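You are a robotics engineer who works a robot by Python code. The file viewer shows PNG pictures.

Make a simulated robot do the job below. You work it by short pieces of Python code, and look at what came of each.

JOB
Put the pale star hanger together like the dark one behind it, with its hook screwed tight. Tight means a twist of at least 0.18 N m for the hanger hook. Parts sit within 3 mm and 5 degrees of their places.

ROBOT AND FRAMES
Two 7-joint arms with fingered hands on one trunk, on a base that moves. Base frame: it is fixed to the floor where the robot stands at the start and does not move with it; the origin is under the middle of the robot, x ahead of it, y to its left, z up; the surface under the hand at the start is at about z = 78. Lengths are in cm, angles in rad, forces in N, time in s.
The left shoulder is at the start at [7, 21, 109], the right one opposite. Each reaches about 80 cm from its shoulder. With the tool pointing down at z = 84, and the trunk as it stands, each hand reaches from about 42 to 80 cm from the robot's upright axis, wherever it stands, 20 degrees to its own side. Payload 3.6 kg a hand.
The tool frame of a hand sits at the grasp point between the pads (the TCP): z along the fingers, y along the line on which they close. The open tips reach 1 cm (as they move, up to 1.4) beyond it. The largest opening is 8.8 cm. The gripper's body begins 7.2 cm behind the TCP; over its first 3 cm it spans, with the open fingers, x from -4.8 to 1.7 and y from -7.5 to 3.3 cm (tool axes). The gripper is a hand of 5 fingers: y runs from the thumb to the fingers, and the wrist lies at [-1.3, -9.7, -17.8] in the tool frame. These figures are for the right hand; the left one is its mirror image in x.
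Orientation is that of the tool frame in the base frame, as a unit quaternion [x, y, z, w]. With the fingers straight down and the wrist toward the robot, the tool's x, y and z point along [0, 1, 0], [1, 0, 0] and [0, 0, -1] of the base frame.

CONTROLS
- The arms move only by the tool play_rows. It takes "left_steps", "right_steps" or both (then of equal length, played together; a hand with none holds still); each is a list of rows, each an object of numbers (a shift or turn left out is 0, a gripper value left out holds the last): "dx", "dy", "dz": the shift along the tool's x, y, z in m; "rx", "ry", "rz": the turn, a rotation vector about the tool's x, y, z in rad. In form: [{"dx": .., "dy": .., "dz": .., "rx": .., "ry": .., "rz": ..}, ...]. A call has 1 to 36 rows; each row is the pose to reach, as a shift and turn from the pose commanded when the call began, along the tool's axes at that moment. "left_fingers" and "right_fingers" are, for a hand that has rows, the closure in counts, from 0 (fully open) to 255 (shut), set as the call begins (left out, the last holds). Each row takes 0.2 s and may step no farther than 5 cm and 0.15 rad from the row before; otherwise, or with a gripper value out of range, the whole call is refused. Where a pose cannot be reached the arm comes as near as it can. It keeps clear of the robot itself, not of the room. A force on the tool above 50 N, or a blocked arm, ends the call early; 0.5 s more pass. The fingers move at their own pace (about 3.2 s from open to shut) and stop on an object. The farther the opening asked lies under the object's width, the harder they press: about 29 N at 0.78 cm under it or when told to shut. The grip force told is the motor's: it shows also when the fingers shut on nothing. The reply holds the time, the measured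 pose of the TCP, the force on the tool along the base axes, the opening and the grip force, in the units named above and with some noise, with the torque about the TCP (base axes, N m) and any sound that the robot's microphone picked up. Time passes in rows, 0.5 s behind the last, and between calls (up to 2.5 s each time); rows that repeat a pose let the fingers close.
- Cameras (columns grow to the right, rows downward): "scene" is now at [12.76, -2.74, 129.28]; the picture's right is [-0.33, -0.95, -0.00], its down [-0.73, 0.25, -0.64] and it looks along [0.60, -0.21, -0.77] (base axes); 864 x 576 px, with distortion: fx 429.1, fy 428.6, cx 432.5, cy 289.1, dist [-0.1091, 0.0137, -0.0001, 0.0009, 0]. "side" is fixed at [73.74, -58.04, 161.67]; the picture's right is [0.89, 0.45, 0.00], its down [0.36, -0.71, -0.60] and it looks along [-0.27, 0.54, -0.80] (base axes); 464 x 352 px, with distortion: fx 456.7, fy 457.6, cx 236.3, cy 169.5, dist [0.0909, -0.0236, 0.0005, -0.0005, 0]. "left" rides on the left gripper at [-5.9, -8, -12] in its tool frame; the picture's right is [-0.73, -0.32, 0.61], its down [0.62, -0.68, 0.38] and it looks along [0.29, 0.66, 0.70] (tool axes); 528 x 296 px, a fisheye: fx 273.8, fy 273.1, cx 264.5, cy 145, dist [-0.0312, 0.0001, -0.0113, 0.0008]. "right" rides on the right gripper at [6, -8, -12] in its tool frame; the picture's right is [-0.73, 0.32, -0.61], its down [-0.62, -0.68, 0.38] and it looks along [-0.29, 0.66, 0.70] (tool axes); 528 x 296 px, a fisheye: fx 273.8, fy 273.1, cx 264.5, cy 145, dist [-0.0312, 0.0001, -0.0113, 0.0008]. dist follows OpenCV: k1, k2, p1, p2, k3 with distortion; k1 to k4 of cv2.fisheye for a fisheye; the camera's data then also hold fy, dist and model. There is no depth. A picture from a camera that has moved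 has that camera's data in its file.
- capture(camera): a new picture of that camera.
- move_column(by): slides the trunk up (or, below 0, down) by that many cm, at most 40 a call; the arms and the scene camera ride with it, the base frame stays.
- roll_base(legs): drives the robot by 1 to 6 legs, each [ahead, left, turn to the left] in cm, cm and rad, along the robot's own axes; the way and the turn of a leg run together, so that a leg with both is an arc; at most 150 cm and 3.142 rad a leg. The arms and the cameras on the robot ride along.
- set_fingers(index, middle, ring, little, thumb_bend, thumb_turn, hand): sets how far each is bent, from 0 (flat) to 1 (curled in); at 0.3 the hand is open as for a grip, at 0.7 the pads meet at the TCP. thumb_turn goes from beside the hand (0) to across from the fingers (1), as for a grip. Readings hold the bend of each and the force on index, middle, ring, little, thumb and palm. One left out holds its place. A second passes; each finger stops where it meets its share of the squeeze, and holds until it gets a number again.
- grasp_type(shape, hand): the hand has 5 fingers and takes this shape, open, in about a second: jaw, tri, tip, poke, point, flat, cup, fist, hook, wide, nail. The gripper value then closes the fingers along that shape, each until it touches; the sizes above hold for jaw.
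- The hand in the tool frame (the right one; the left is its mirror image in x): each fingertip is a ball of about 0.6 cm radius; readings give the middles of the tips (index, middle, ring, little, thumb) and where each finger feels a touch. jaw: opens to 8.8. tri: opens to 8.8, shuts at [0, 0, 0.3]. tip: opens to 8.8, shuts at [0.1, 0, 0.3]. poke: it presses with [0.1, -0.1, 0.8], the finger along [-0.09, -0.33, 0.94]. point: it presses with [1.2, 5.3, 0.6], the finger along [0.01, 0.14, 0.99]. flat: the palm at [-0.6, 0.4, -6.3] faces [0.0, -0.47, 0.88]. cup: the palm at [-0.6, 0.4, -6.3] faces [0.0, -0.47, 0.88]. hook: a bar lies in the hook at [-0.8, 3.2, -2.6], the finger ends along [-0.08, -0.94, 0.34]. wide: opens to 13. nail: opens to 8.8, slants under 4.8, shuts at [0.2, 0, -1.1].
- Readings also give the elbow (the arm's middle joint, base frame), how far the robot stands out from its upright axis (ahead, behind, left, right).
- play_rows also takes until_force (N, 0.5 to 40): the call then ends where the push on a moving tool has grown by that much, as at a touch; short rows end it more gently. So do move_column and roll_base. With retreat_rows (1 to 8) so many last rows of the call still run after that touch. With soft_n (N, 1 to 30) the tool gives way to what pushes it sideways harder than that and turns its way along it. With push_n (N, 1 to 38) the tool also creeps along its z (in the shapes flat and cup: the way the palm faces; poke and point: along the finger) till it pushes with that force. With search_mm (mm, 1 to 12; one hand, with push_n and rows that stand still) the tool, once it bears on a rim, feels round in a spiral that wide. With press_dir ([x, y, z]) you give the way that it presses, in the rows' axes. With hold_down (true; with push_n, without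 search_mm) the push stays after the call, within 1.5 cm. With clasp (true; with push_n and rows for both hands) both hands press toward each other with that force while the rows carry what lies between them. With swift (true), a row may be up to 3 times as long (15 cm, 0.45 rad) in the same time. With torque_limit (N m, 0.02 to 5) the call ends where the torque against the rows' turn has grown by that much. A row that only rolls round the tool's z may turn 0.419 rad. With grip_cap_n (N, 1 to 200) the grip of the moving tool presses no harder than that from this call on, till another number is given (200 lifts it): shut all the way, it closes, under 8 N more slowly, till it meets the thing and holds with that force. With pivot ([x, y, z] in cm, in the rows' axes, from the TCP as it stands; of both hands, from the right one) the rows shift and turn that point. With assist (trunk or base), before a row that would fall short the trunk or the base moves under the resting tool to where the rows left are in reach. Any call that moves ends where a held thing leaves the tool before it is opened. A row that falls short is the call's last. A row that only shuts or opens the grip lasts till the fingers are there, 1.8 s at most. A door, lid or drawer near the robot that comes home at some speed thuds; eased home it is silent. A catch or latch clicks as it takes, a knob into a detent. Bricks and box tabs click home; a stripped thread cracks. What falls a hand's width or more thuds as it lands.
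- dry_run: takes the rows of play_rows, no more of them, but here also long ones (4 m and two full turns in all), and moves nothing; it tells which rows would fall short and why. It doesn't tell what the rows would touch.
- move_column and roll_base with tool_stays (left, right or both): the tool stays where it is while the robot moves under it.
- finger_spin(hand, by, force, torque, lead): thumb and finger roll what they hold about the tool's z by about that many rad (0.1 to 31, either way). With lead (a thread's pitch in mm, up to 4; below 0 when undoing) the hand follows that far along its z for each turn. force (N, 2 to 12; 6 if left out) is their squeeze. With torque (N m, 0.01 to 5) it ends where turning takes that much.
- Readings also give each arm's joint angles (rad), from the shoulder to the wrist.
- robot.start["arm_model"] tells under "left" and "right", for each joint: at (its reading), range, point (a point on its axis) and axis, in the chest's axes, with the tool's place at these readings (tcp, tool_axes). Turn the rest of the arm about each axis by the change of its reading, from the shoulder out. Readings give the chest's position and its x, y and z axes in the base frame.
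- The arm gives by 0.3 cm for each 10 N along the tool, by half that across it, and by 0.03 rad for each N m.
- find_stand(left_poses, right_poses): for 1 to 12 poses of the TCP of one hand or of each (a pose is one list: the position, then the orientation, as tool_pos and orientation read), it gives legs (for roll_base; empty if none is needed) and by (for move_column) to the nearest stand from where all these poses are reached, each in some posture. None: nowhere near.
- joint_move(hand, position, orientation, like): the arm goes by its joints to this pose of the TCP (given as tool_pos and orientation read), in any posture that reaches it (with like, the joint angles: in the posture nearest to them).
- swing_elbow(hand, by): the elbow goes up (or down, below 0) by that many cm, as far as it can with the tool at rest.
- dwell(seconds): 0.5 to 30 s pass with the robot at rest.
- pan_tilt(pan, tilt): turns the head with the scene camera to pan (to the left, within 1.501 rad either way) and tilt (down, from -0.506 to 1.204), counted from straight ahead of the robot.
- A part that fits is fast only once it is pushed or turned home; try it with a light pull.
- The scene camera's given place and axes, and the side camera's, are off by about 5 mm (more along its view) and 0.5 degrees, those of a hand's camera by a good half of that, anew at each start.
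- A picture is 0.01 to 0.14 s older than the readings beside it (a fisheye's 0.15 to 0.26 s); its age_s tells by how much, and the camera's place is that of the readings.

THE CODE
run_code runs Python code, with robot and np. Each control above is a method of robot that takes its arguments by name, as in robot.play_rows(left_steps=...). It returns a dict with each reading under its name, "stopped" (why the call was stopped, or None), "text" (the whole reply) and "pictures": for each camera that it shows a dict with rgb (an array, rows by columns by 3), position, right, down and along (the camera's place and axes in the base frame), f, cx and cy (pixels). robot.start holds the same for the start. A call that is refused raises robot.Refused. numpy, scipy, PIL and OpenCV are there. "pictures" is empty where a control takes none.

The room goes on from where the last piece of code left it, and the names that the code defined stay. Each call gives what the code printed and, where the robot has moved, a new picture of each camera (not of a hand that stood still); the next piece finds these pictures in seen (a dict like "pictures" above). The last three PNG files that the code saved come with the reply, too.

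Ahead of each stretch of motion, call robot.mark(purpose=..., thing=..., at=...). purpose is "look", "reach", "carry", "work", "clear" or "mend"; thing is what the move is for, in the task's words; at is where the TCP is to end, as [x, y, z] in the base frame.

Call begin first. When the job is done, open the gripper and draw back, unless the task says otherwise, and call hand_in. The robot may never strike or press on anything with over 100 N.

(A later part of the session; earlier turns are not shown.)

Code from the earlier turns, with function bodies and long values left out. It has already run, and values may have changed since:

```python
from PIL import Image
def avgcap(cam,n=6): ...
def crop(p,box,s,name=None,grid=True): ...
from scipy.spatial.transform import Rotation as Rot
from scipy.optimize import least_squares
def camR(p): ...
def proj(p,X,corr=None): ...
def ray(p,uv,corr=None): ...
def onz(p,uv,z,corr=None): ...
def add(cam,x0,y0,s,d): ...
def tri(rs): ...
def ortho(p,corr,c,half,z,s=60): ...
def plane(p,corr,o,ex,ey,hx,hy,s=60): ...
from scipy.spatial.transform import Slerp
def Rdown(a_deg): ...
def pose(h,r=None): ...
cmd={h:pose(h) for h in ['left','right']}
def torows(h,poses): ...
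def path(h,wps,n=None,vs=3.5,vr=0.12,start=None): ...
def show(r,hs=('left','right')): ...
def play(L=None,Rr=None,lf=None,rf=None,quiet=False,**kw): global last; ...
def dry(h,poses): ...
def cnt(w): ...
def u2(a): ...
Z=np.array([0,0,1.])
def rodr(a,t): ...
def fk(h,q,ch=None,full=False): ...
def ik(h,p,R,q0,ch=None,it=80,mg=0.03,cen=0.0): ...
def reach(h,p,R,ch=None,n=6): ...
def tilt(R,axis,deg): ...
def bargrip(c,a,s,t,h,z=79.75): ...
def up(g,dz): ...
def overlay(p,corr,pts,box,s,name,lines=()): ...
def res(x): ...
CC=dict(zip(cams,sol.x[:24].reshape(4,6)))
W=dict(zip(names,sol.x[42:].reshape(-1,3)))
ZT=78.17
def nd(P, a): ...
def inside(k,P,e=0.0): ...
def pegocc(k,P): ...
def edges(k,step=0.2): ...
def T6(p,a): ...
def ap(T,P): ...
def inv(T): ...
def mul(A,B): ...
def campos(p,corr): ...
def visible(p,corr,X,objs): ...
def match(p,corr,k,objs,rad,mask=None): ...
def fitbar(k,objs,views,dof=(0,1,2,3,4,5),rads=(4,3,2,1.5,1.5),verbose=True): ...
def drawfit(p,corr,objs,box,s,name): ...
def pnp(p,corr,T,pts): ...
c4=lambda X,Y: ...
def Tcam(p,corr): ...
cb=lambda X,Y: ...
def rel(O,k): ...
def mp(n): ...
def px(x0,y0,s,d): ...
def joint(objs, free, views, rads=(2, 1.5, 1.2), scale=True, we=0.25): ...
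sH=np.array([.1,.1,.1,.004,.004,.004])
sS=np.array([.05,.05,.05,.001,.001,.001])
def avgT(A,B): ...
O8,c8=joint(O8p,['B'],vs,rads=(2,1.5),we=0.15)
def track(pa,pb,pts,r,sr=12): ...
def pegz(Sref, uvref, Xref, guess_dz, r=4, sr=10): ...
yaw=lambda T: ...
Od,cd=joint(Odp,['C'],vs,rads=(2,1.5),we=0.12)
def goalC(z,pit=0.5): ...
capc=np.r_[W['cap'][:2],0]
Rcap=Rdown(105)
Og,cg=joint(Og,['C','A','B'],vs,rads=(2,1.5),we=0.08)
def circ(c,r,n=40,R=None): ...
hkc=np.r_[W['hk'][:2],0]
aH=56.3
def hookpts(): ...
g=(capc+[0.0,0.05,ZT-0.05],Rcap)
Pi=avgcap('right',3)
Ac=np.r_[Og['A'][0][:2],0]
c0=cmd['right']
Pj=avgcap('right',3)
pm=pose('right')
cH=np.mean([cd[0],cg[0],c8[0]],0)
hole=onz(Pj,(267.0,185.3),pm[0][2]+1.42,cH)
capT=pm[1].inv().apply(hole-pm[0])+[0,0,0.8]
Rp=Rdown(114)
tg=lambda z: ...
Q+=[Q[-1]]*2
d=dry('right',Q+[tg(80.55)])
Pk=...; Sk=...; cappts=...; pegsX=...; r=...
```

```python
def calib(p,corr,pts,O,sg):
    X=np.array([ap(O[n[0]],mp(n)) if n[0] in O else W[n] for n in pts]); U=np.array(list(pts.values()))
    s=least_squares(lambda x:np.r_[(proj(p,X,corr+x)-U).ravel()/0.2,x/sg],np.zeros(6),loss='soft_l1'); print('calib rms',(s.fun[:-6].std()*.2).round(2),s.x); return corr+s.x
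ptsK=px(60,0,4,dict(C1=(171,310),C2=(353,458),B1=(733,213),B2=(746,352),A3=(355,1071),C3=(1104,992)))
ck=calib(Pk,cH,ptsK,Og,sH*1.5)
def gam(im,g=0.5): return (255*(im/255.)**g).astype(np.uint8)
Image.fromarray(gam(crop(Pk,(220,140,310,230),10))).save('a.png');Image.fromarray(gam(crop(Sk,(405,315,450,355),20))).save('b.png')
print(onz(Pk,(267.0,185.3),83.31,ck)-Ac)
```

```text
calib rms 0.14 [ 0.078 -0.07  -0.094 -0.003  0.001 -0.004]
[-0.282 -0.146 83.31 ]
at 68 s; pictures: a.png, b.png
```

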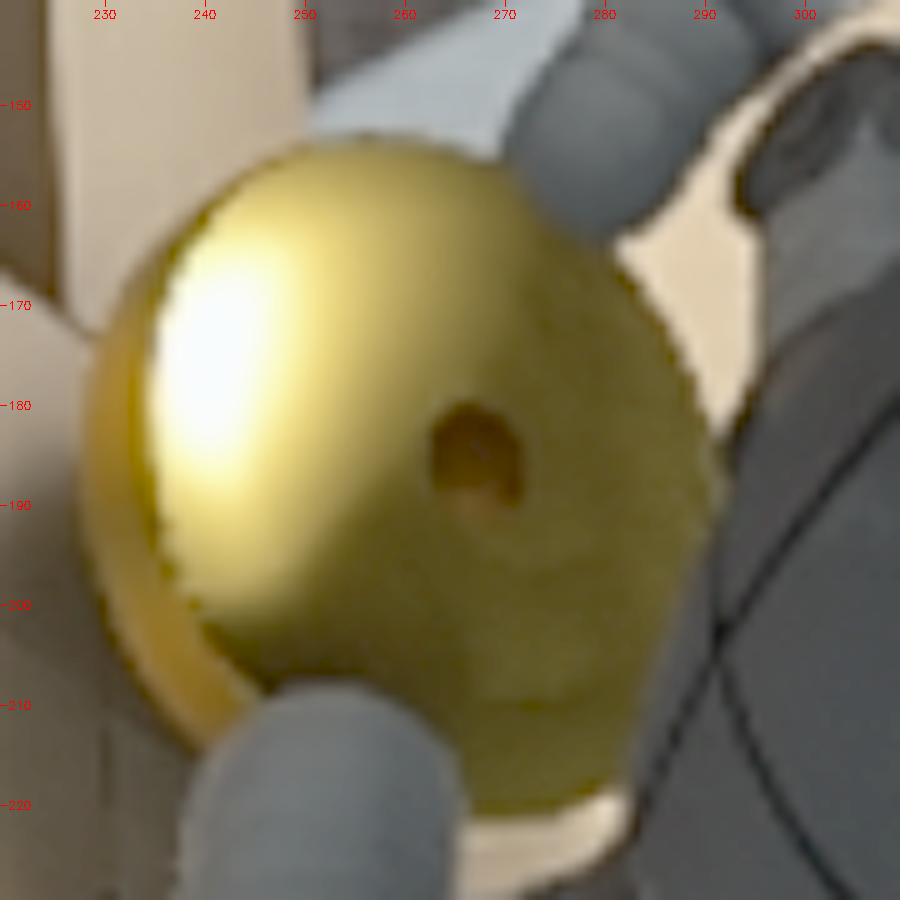

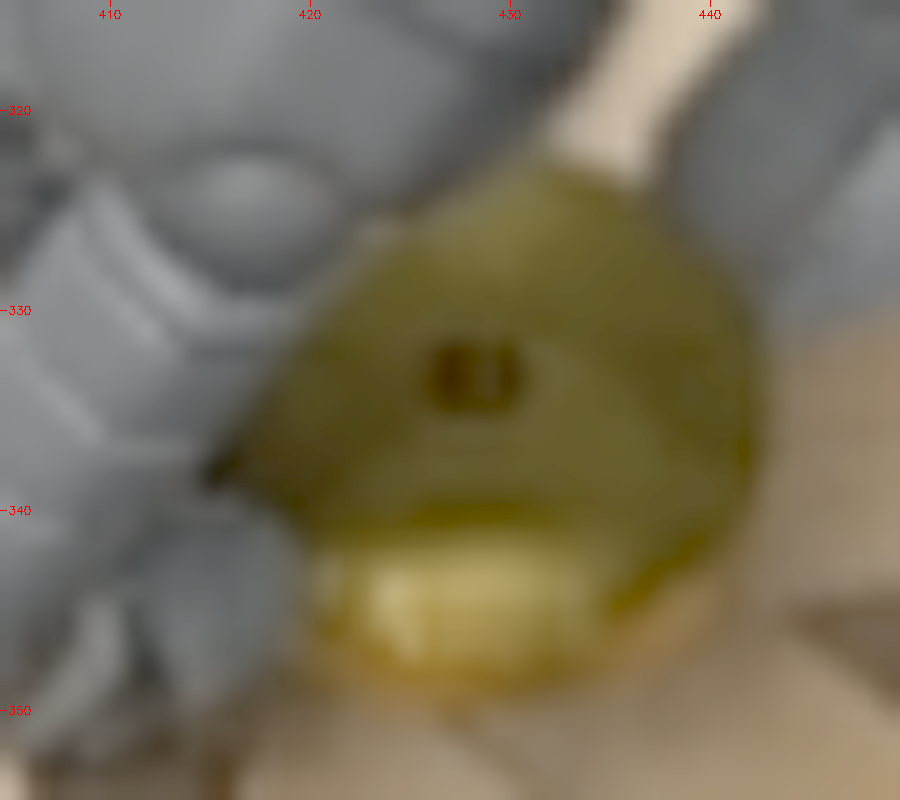

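```python
ptsS=px(330,265,6,dict(A1=(100,555),A2=(252,516),A3=(912,351),A4=(1049,315),B1=(447,885),B2=(493,736),C1=(977,745),C2=(851,645),C4=(266,161)))
csk=calib(Sk,cg[1],ptsS,Og,sS)
rs=[ray(Pk,(267.2,185.6),ck),ray(Sk,(428.3,333.3),csk)]
H=tri(rs); print(H-Ac,[np.linalg.norm(np.cross(H-t,v)) for t,v in rs]); print(pose('right')[1].inv().apply(H-pose('right')[0]))
overlay(Pk,ck,cappts()+H-0.8*Z,(220,140,310,230),10,'a.png');
```

```text
calib rms 0.11 [ 0.004 -0.012 -0.037  0.     0.    -0.   ]
[-0.249  0.01  83.116] [np.float64(0.024129514200779665), np.float64(0.02412951420078265)]
[-0.022 -0.164 -1.226]
at 68 s; pictures: a.png
```

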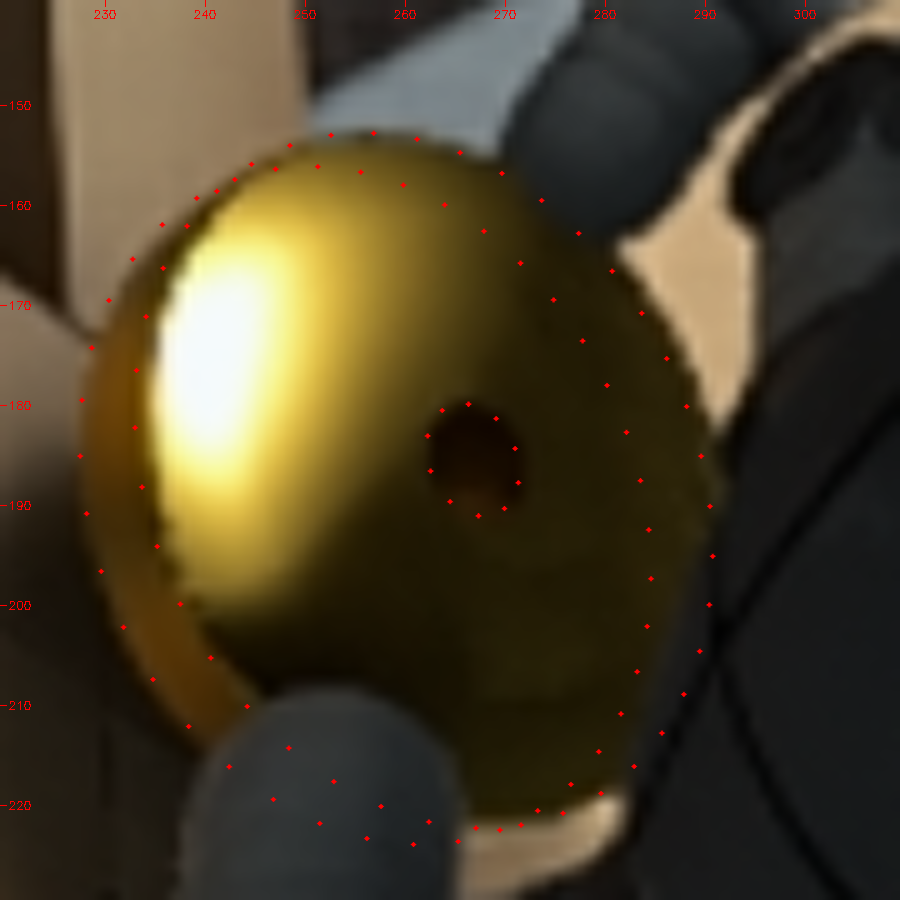

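```python
capT=np.array([-0.02,-0.16,-0.43])
def capoff(): return ap(pose('right'),capT)-Ac
bias=np.array([0.1,0,0])
r=play(Rr=[(tg(82.25)[0]+bias,Rp)]); o=capoff(); print(o)
bias=bias-0.7*np.r_[o[:2],0]
r=play(Rr=[(tg(z)[0]+bias,Rp) for z in (82.1,81.85,81.6)],until_force=2); print(capoff(),r['right_fingertips'])
```

```text
t 68.9 stopped None
right [ 41.91 -12.06  81.86] yaw 114.13 z [ 0.005  0.005 -1.   ] F [1.0, 0.6, -1.1] M [-0.01, -0.02, 0.0] w 3.38 g 5.7 ff [5.2, 0.0, 0.0, 0.1, 5.1, 0.1]
  > right joints allow a turn about the tool's z of: [3.665, -2.094]
[-0.178 -0.036 82.29 ]
t 70.2 stopped stopped in row 3 (right hand): the force on the tool changed by as much as was asked; the commanded pose now lies on the row's line, as far along as the tool got
right [ 42.05 -12.06  81.48] yaw 114.13 z [ 0.005  0.005 -1.   ] F [0.1, -0.6, -0.7] M [0.01, -0.01, 0.01] w 3.38 g 6.0 ff [5.2, 0.0, 0.1, 0.0, 4.8, 0.0]
  > right joints allow a turn about the tool's z of: [3.665, -2.094]
  > stopped in row 3 (right hand): the force on the tool changed by as much as was asked; the commanded pose now lies on the row's line, as far along as the tool got
[-0.038 -0.036 81.91 ] [[0.08, 2.31, -1.1], [-0.67, -0.17, -4.95], [-2.07, -0.48, -5.43], [-3.06, -0.54, -5.79], [0.05, -2.39, -1.12]]
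at 70 s; pictures: scene, right, side
```

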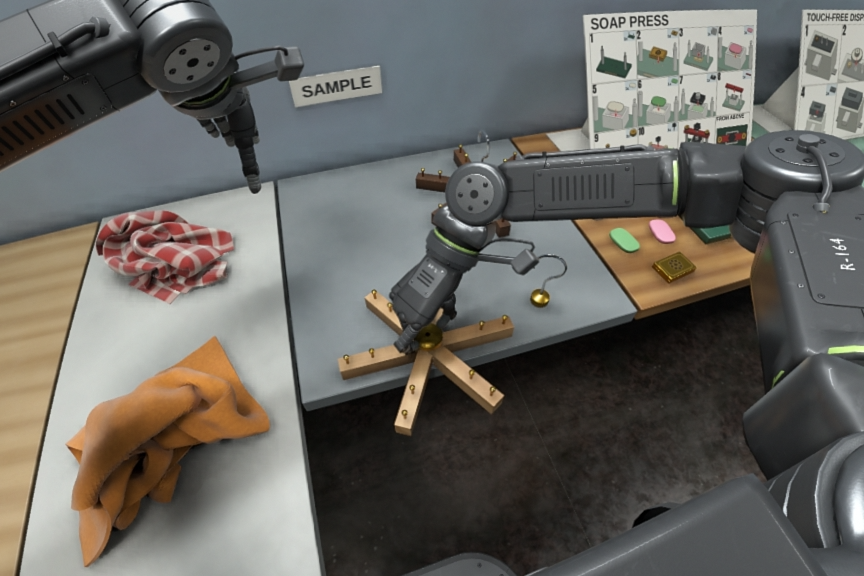

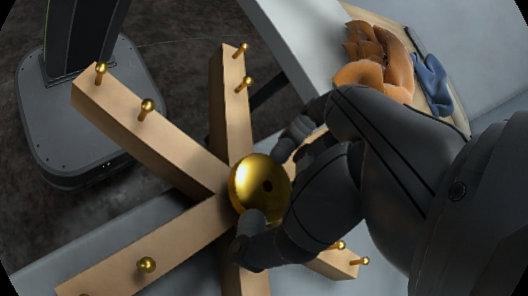

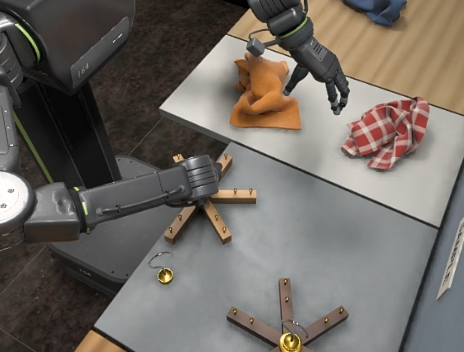

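```python
cmd['right']=(tg(81.91)[0]+bias,Rp)
r=play(Rr=[(tg(z)[0]+bias,Rp) for z in (81.75,81.55,81.3,81.0,80.75,80.6)],until_force=3.2); print(capoff(),r['right_fingertips'])
```

```text
t 71.8 stopped None
right [ 42.22 -12.02  80.18] yaw 114.13 z [ 0.005  0.005 -1.   ] F [-0.5, 0.0, 0.3] M [-0.01, 0.03, -0.02] w 3.38 g 5.7 ff [5.3, 0.0, 0.0, 0.0, 5.4, 0.1]
  > right joints allow a turn about the tool's z of: [0.698, -2.094]
[ 0.132  0.004 80.61 ] [[0.08, 2.31, -1.1], [-0.67, -0.17, -4.95], [-2.07, -0.48, -5.43], [-3.06, -0.54, -5.79], [0.05, -2.39, -1.12]]
at 72 s; pictures: scene, right, side
```

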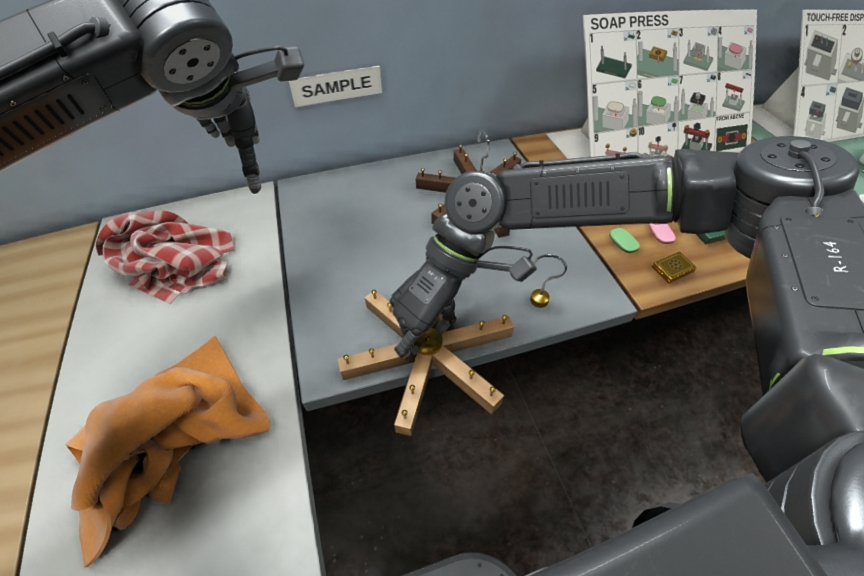

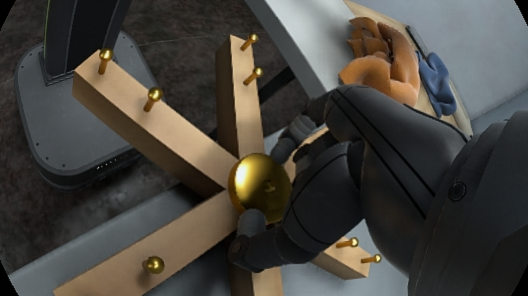

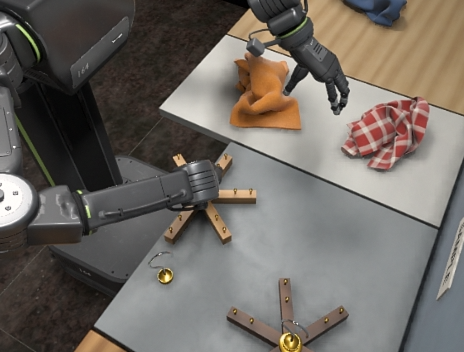

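```python
c0=cmd['right']; Rh=Rdown(aH)
QR=path('right',[(c0[0]+[0,0,4],c0[1]),(np.array([42.8,-15.5,89.5]),Rdown(100)),(np.array([44,-23,92.5]),Rdown(75)),(hkc+91.3*Z,Rh)],n=18)
aCn=yaw(Og['C'])
gL=(Ac+9.0*u2(aCn)+79.9*Z,tilt(Rdown(aCn-90),u2(aCn-90),-14))
print(gL[1].as_matrix())
QL=path('left',[(gL[0]+[3,3,14],Slerp([0,1],Rot.concatenate([cmd['left'][1],gL[1]]))(0.75)),up(gL,5.5)],n=18)
d=robot.dry_run(left_steps=torows('left',QL+[gL]),right_steps=torows('right',QR+[(hkc+85.9*Z,Rh)])); print(d['text'])
for a0,a1 in [(150,-30),(135,-45),(160,-100)]:
    R_=[(hkc+91.3*Z,Rh),(hkc+85.9*Z,Rh),(hkc+92*Z,Rh),(Ac+92*Z,Rdown(a0))]+[(Ac+89.5*Z,Rdown(a)) for a in np.linspace(a0,a1,10)]+[(Ac+89.5*Z,Rdown(a)) for a in np.linspace(a1,a0,10)[1:]]
    d=robot.dry_run(left_steps=torows('left',[up(gL,5.5)]+[gL]*(len(R_)-1)),right_steps=torows('right',R_)); print(a0,a1,d['text'].split('\n')[0])
print(reach('left',*gL))
```

```text
[[ 0.868  0.446 -0.216]
 [ 0.433 -0.895 -0.108]
 [-0.242  0.    -0.97 ]]
every row is in reach
left fingertips at the last pose, as now bent (base frame): [[51.9, -12.7, 79.9], [53.2, -12.2, 79.5], [54.4, -11.6, 79.4], [55.8, -10.6, 80.7], [47.9, -3.6, 79.9]]
right fingertips at the last pose, as now bent (base frame): [[46.0, -28.8, 86.9], [45.2, -31.3, 90.7], [46.2, -32.3, 91.2], [47.0, -33.0, 91.6], [43.4, -32.7, 86.9]]
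150 -30 every row is in reach
135 -45 every row is in reach
160 -100 right hand would fall short: row 13, 14, 15, 16 (row 13: joint 3, 6 at its end (1 is at the shoulder); short by 0.2 cm and 1.676 rad; another posture of the arm reaches the last pose; with assist the robot looks for a place from which the rows are in reach)
[ 1.145  0.302 -1.342  1.433  1.417 -0.964 -0.026]
at 72 s; pictures: scene, side
```

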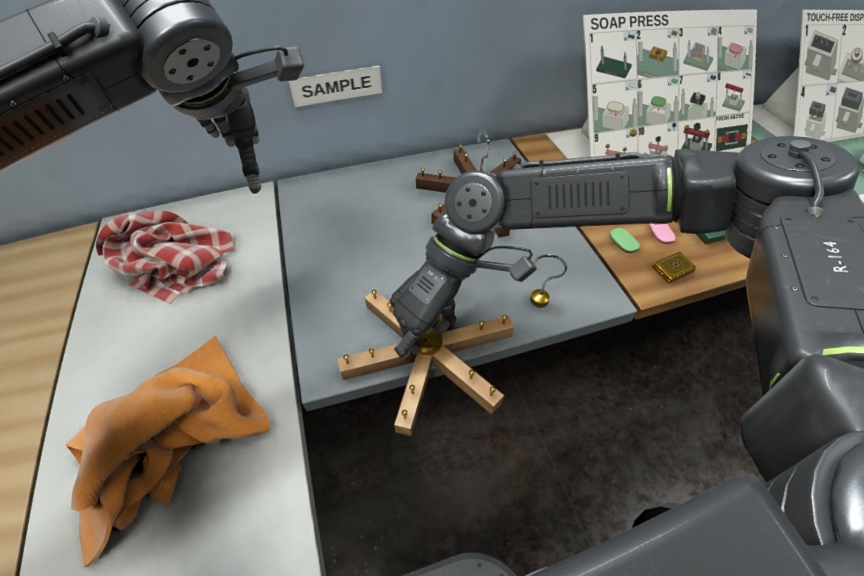

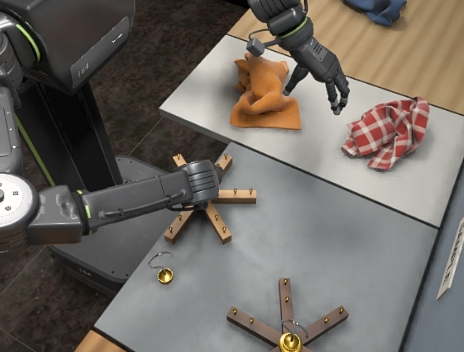

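```python
robot.mark(purpose='clear',thing='brass cap',at=list(map(float,c0[0]+4*Z)))
r=play(Rr=[c0],rf=cnt(4.8))
robot.mark(purpose='reach',thing='hanger hook (left hand: the star, to steady it)',at=list(map(float,hkc+85.8*Z)))
r=play(L=QL,Rr=QR,lf=cnt(4.4)); print(r['right_joint angles'],r['left_joint angles'],cmd)
last=robot.grasp_type(shape='tip',hand='right'); print(last['right_fingertips'],last['right_bend'],last['right_tool_pos'],last['left_fingertips'])
Pl=avgcap('right'); Sl=avgcap('scene'); Dl=avgcap('side'); Ll=avgcap('left')
def hookpts():
    t=np.radians(np.arange(-20,215,10)); arc=np.c_[2.2*np.cos(t),0*t,7.52+2.2*np.sin(t)]
    return np.vstack([arc,np.c_[np.zeros((8,2)),np.linspace(1.8,4.6,8)],circ([0,0,0],1.38,24),circ([0,0,1.2],1.38,24)])
overlay(Pl,cH,np.vstack([ap(T6(hkc+ZT*Z,aH),hookpts()),pegsX]),(30,0,330,296),4,'a.png');overlay(Ll,CC['left'],np.vstack([cappts()+Ac+80.55*Z,pegsX]),(228,0,528,296),4,'b.png');overlay(Sl,cg[1],np.vstack([cappts()+Ac+80.55*Z,pegsX]),(330,265,530,440),6,'c.png');
```

```text
t 73.4 stopped None
right [ 42.1 -12.   80.1] yaw 114.13 z [ 0.005  0.005 -1.   ] F [-0.5, -0.1, -0.2] M [0.02, 0.02, 0.01] w 4.74 g 0.1 ff [0.0, 0.0, 0.0, 0.0, 0.0, 0.1]
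  > right joints allow a turn about the tool's z of: [0.698, -2.094]
t 78.4 stopped None
left [50.11 -7.93 85.34] yaw -63.57 z [-0.218 -0.106 -0.97 ] F [0.9, -0.3, -0.4] M [0.0, -0.06, 0.01] w 4.38 g 0.0 ff [0.0, 0.1, 0.0, 0.1, 0.0, 0.0]
right [ 44.72 -30.73  91.19] yaw 56.53 z [ 0.001  0.01  -1.   ] F [-0.2, -0.4, 0.4] M [0.0, 0.01, -0.05] w 4.74 g 0.1 ff [0.0, 0.1, 0.0, 0.1, 0.0, 0.1]
  > left joints allow a turn about the tool's z of: [1.047, -2.094]
  > right joints allow a turn about the tool's z of: [1.396, -1.047]
[1.747, 1.454, -1.749, 1.969, 1.929, -0.991, -0.578] [1.435, 0.351, -1.583, 1.518, 1.651, -0.846, 0.063] {'left': (array([50.223, -8.147, 85.4  ]), Rotation.from_matrix(array([[ 0.868,  0.446, -0.216],
                            [ 0.433, -0.895, -0.108],
                            [-0.242, -0.   , -0.97 ]]))), 'right': (array([ 45.004, -30.782,  91.3  ]), Rotation.from_matrix(array([[-0.832,  0.555,  0.   ],
                            [ 0.555,  0.832,  0.   ],
                            [ 0.   ,  0.   , -1.   ]])))}
[[0.05, 4.72, 0.27], [-0.7, -0.29, -4.01], [-2.18, -0.69, -4.59], [-3.12, -0.72, -5.3], [0.2, -4.92, 0.11]] [0.31, 0.93, 0.95, 0.96, 0.35, 0.97] [44.72, -30.73, 91.19] [[-0.4, 2.85, 0.27], [1.02, 2.77, 0.28], [2.23, 2.8, -0.07], [3.64, 3.0, -1.11], [0.13, -2.78, 0.15]]
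at 82 s; pictures: scene, right, left, side, a.png, b.png, c.png
```

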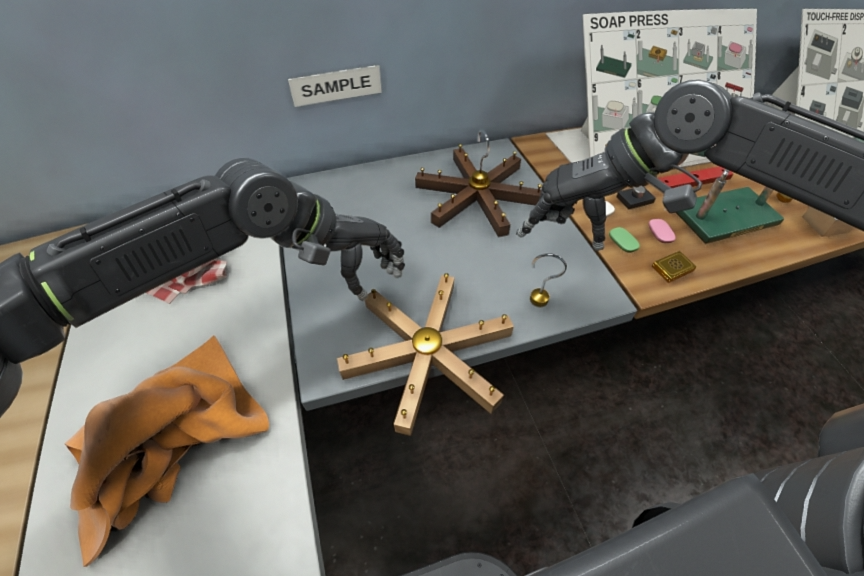

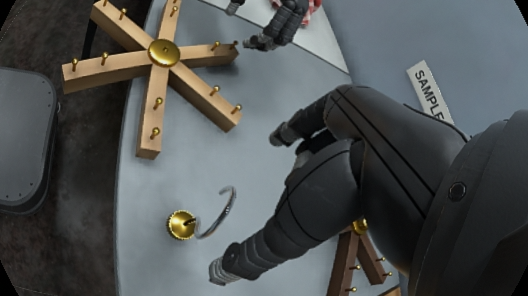

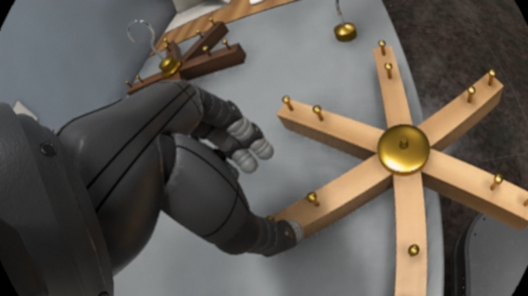

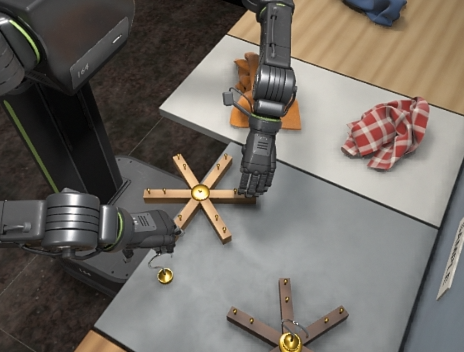

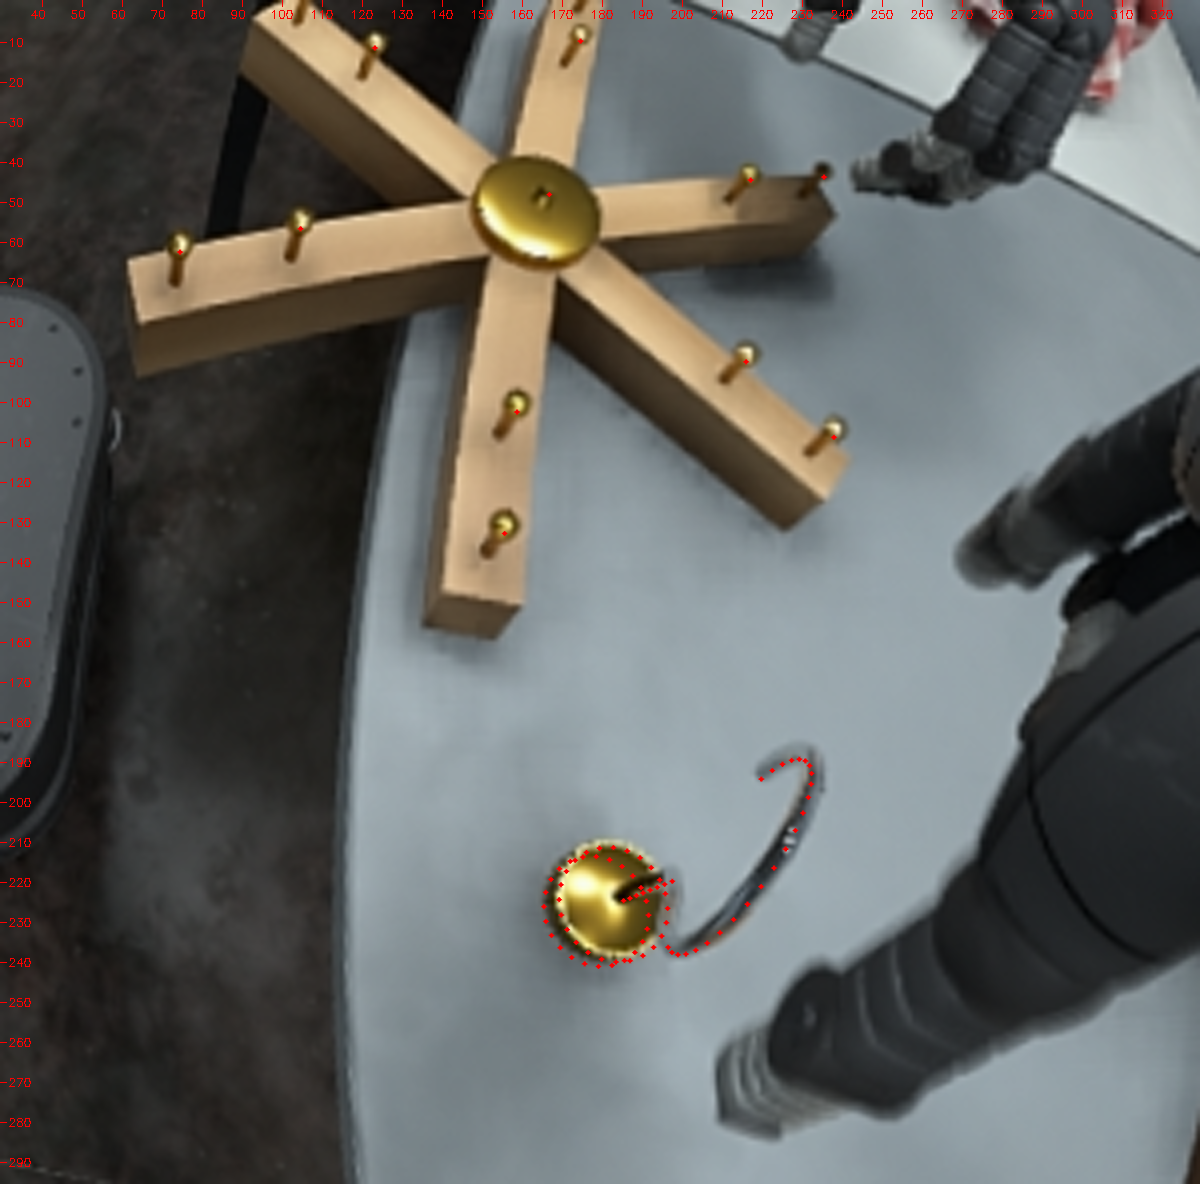

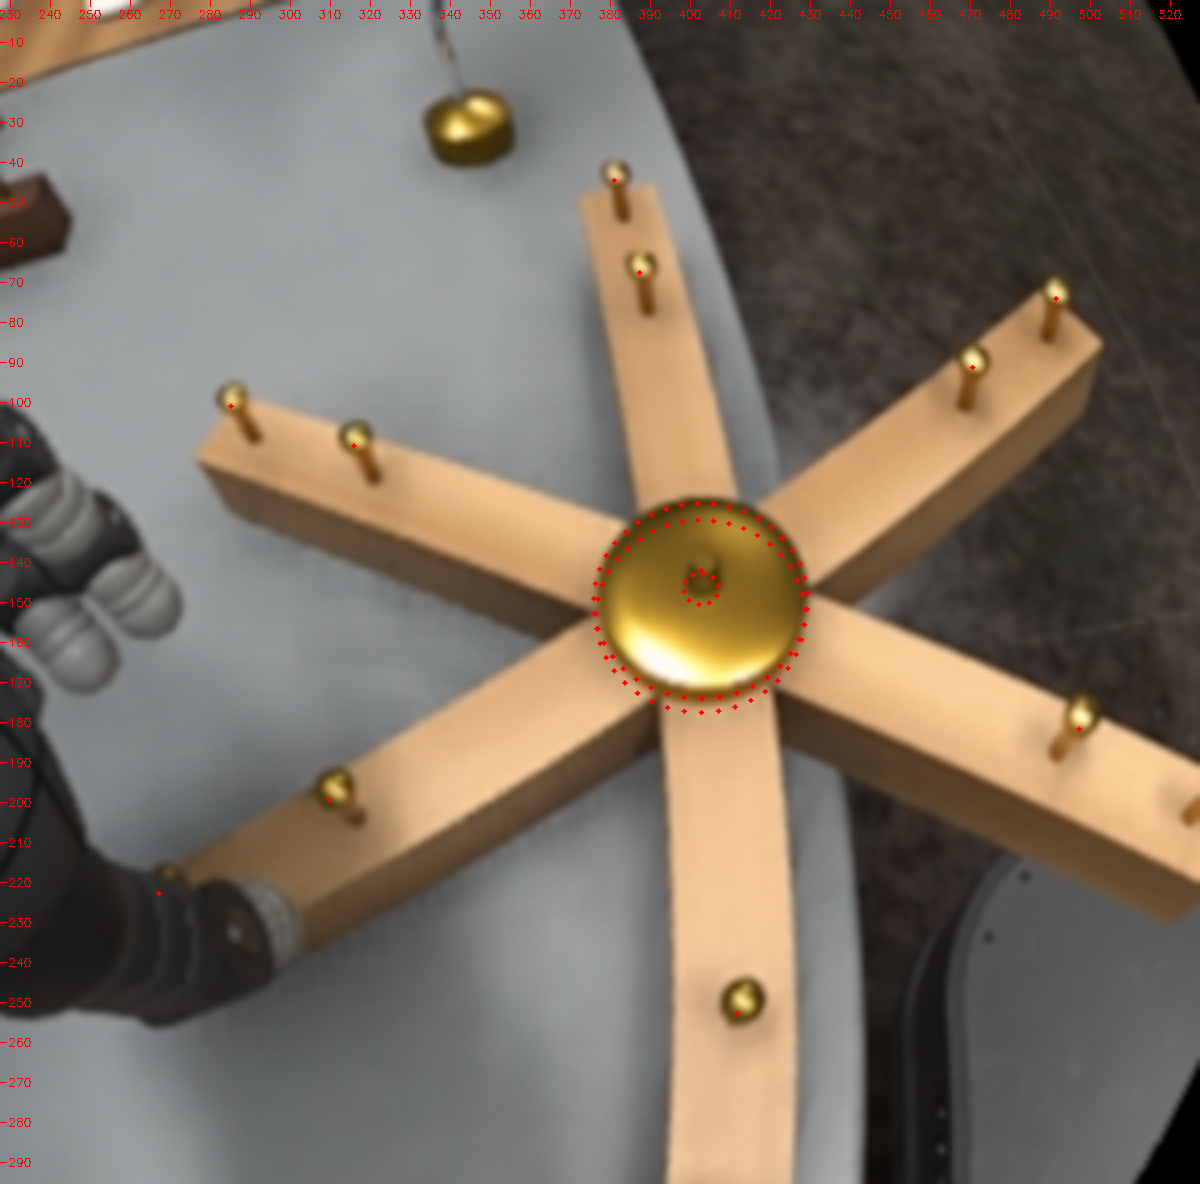

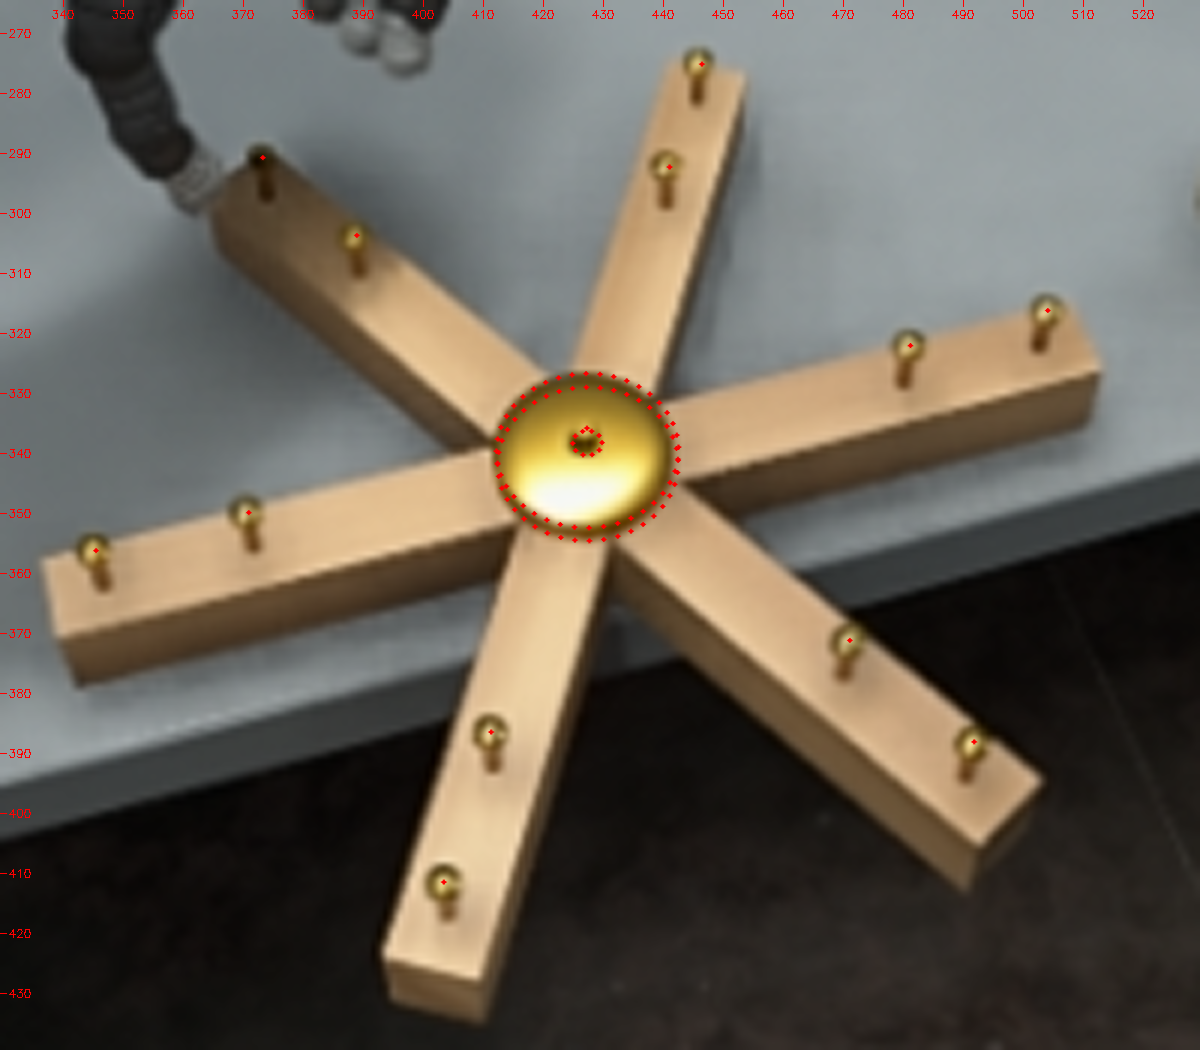

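```python
gH=(hkc+85.9*Z-Rh.apply([0.12,0,0]),Rh)
r=play(L=path('left',[gL],n=6),Rr=path('right',[gH],n=6),rf=cnt(6.0)); print(r['right_fingertips'],Rh.inv().apply(hkc+85.69*Z-pose('right')[0]),gL[1].inv().apply(gL[0]-pose('left')[0]))
robot.mark(purpose='work',thing='star hanger, held steady by the left hand',at=list(map(float,gL[0])))
r=play(L=[gL]*2,lf=255,grip_cap_n=18); print(r['left_fingertips'],r['right_fingertips'],Rh.inv().apply(hkc+85.69*Z-pose('right')[0]))
Pm=avgcap('right'); Sm=avgcap('scene'); Dm=avgcap('side'); Lm=avgcap('left')
tips=ap(pose('right'),np.array(r['right_fingertips'])[[0,4]])
X=np.vstack([ap(T6(hkc+ZT*Z,aH),hookpts()),pegsX,tips])
overlay(Pm,cH,X,(150,100,330,296),6,'a.png');overlay(Lm,CC['left'],np.vstack([cappts()+Ac+80.55*Z,X]),(228,0,528,296),4,'b.png');overlay(Sm,cg[1],X,(505,225,600,315),11,'c.png');
```

```text
t 85.5 stopped None
left [50.18 -8.3  79.93] yaw -63.57 z [-0.218 -0.106 -0.97 ] F [0.5, -0.6, 0.8] M [0.04, -0.01, 0.04] w 4.38 g 0.1 ff [0.0, 0.1, 0.0, 0.0, 0.0, 0.1]
right [ 44.86 -30.65  85.92] yaw 56.53 z [ 0.001  0.01  -1.   ] F [0.1, 0.3, 0.5] M [-0.01, 0.0, -0.01] w 6.06 g 0.1 ff [0.1, 0.1, 0.0, 0.1, 0.1, 0.0]
  > left joints allow a turn about the tool's z of: [1.047, -2.094]
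  > right joints allow a turn about the tool's z of: [2.094, -1.396]
[[0.02, 3.54, 0.29], [-0.7, -0.29, -4.01], [-2.18, -0.69, -4.59], [-3.12, -0.72, -5.3], [-0.02, -3.71, 0.25]] [-0.193 -0.03   0.23 ] [ 0.111 -0.118  0.003]
t 87.9 stopped None
left [50.13 -8.32 79.95] yaw -63.58 z [-0.22  -0.105 -0.97 ] F [0.1, 0.6, 0.6] M [0.0, 0.01, -0.04] w 1.1 g 17.9 ff [10.5, 6.3, 0.8, 0.1, 17.5, 0.0]
  > left joints allow a turn about the tool's z of: [1.047, -2.094]
[[-0.26, 1.03, 0.35], [0.87, 1.07, 0.31], [2.26, 1.19, -0.09], [3.49, 0.58, -1.1], [-0.04, -1.56, 0.21]] [[0.02, 3.54, 0.29], [-0.7, -0.29, -4.01], [-2.18, -0.69, -4.59], [-3.12, -0.72, -5.3], [-0.02, -3.71, 0.25]] [-0.206  0.003  0.24 ]
at 88 s; pictures: scene, right, left, side, a.png, b.png, c.png
```

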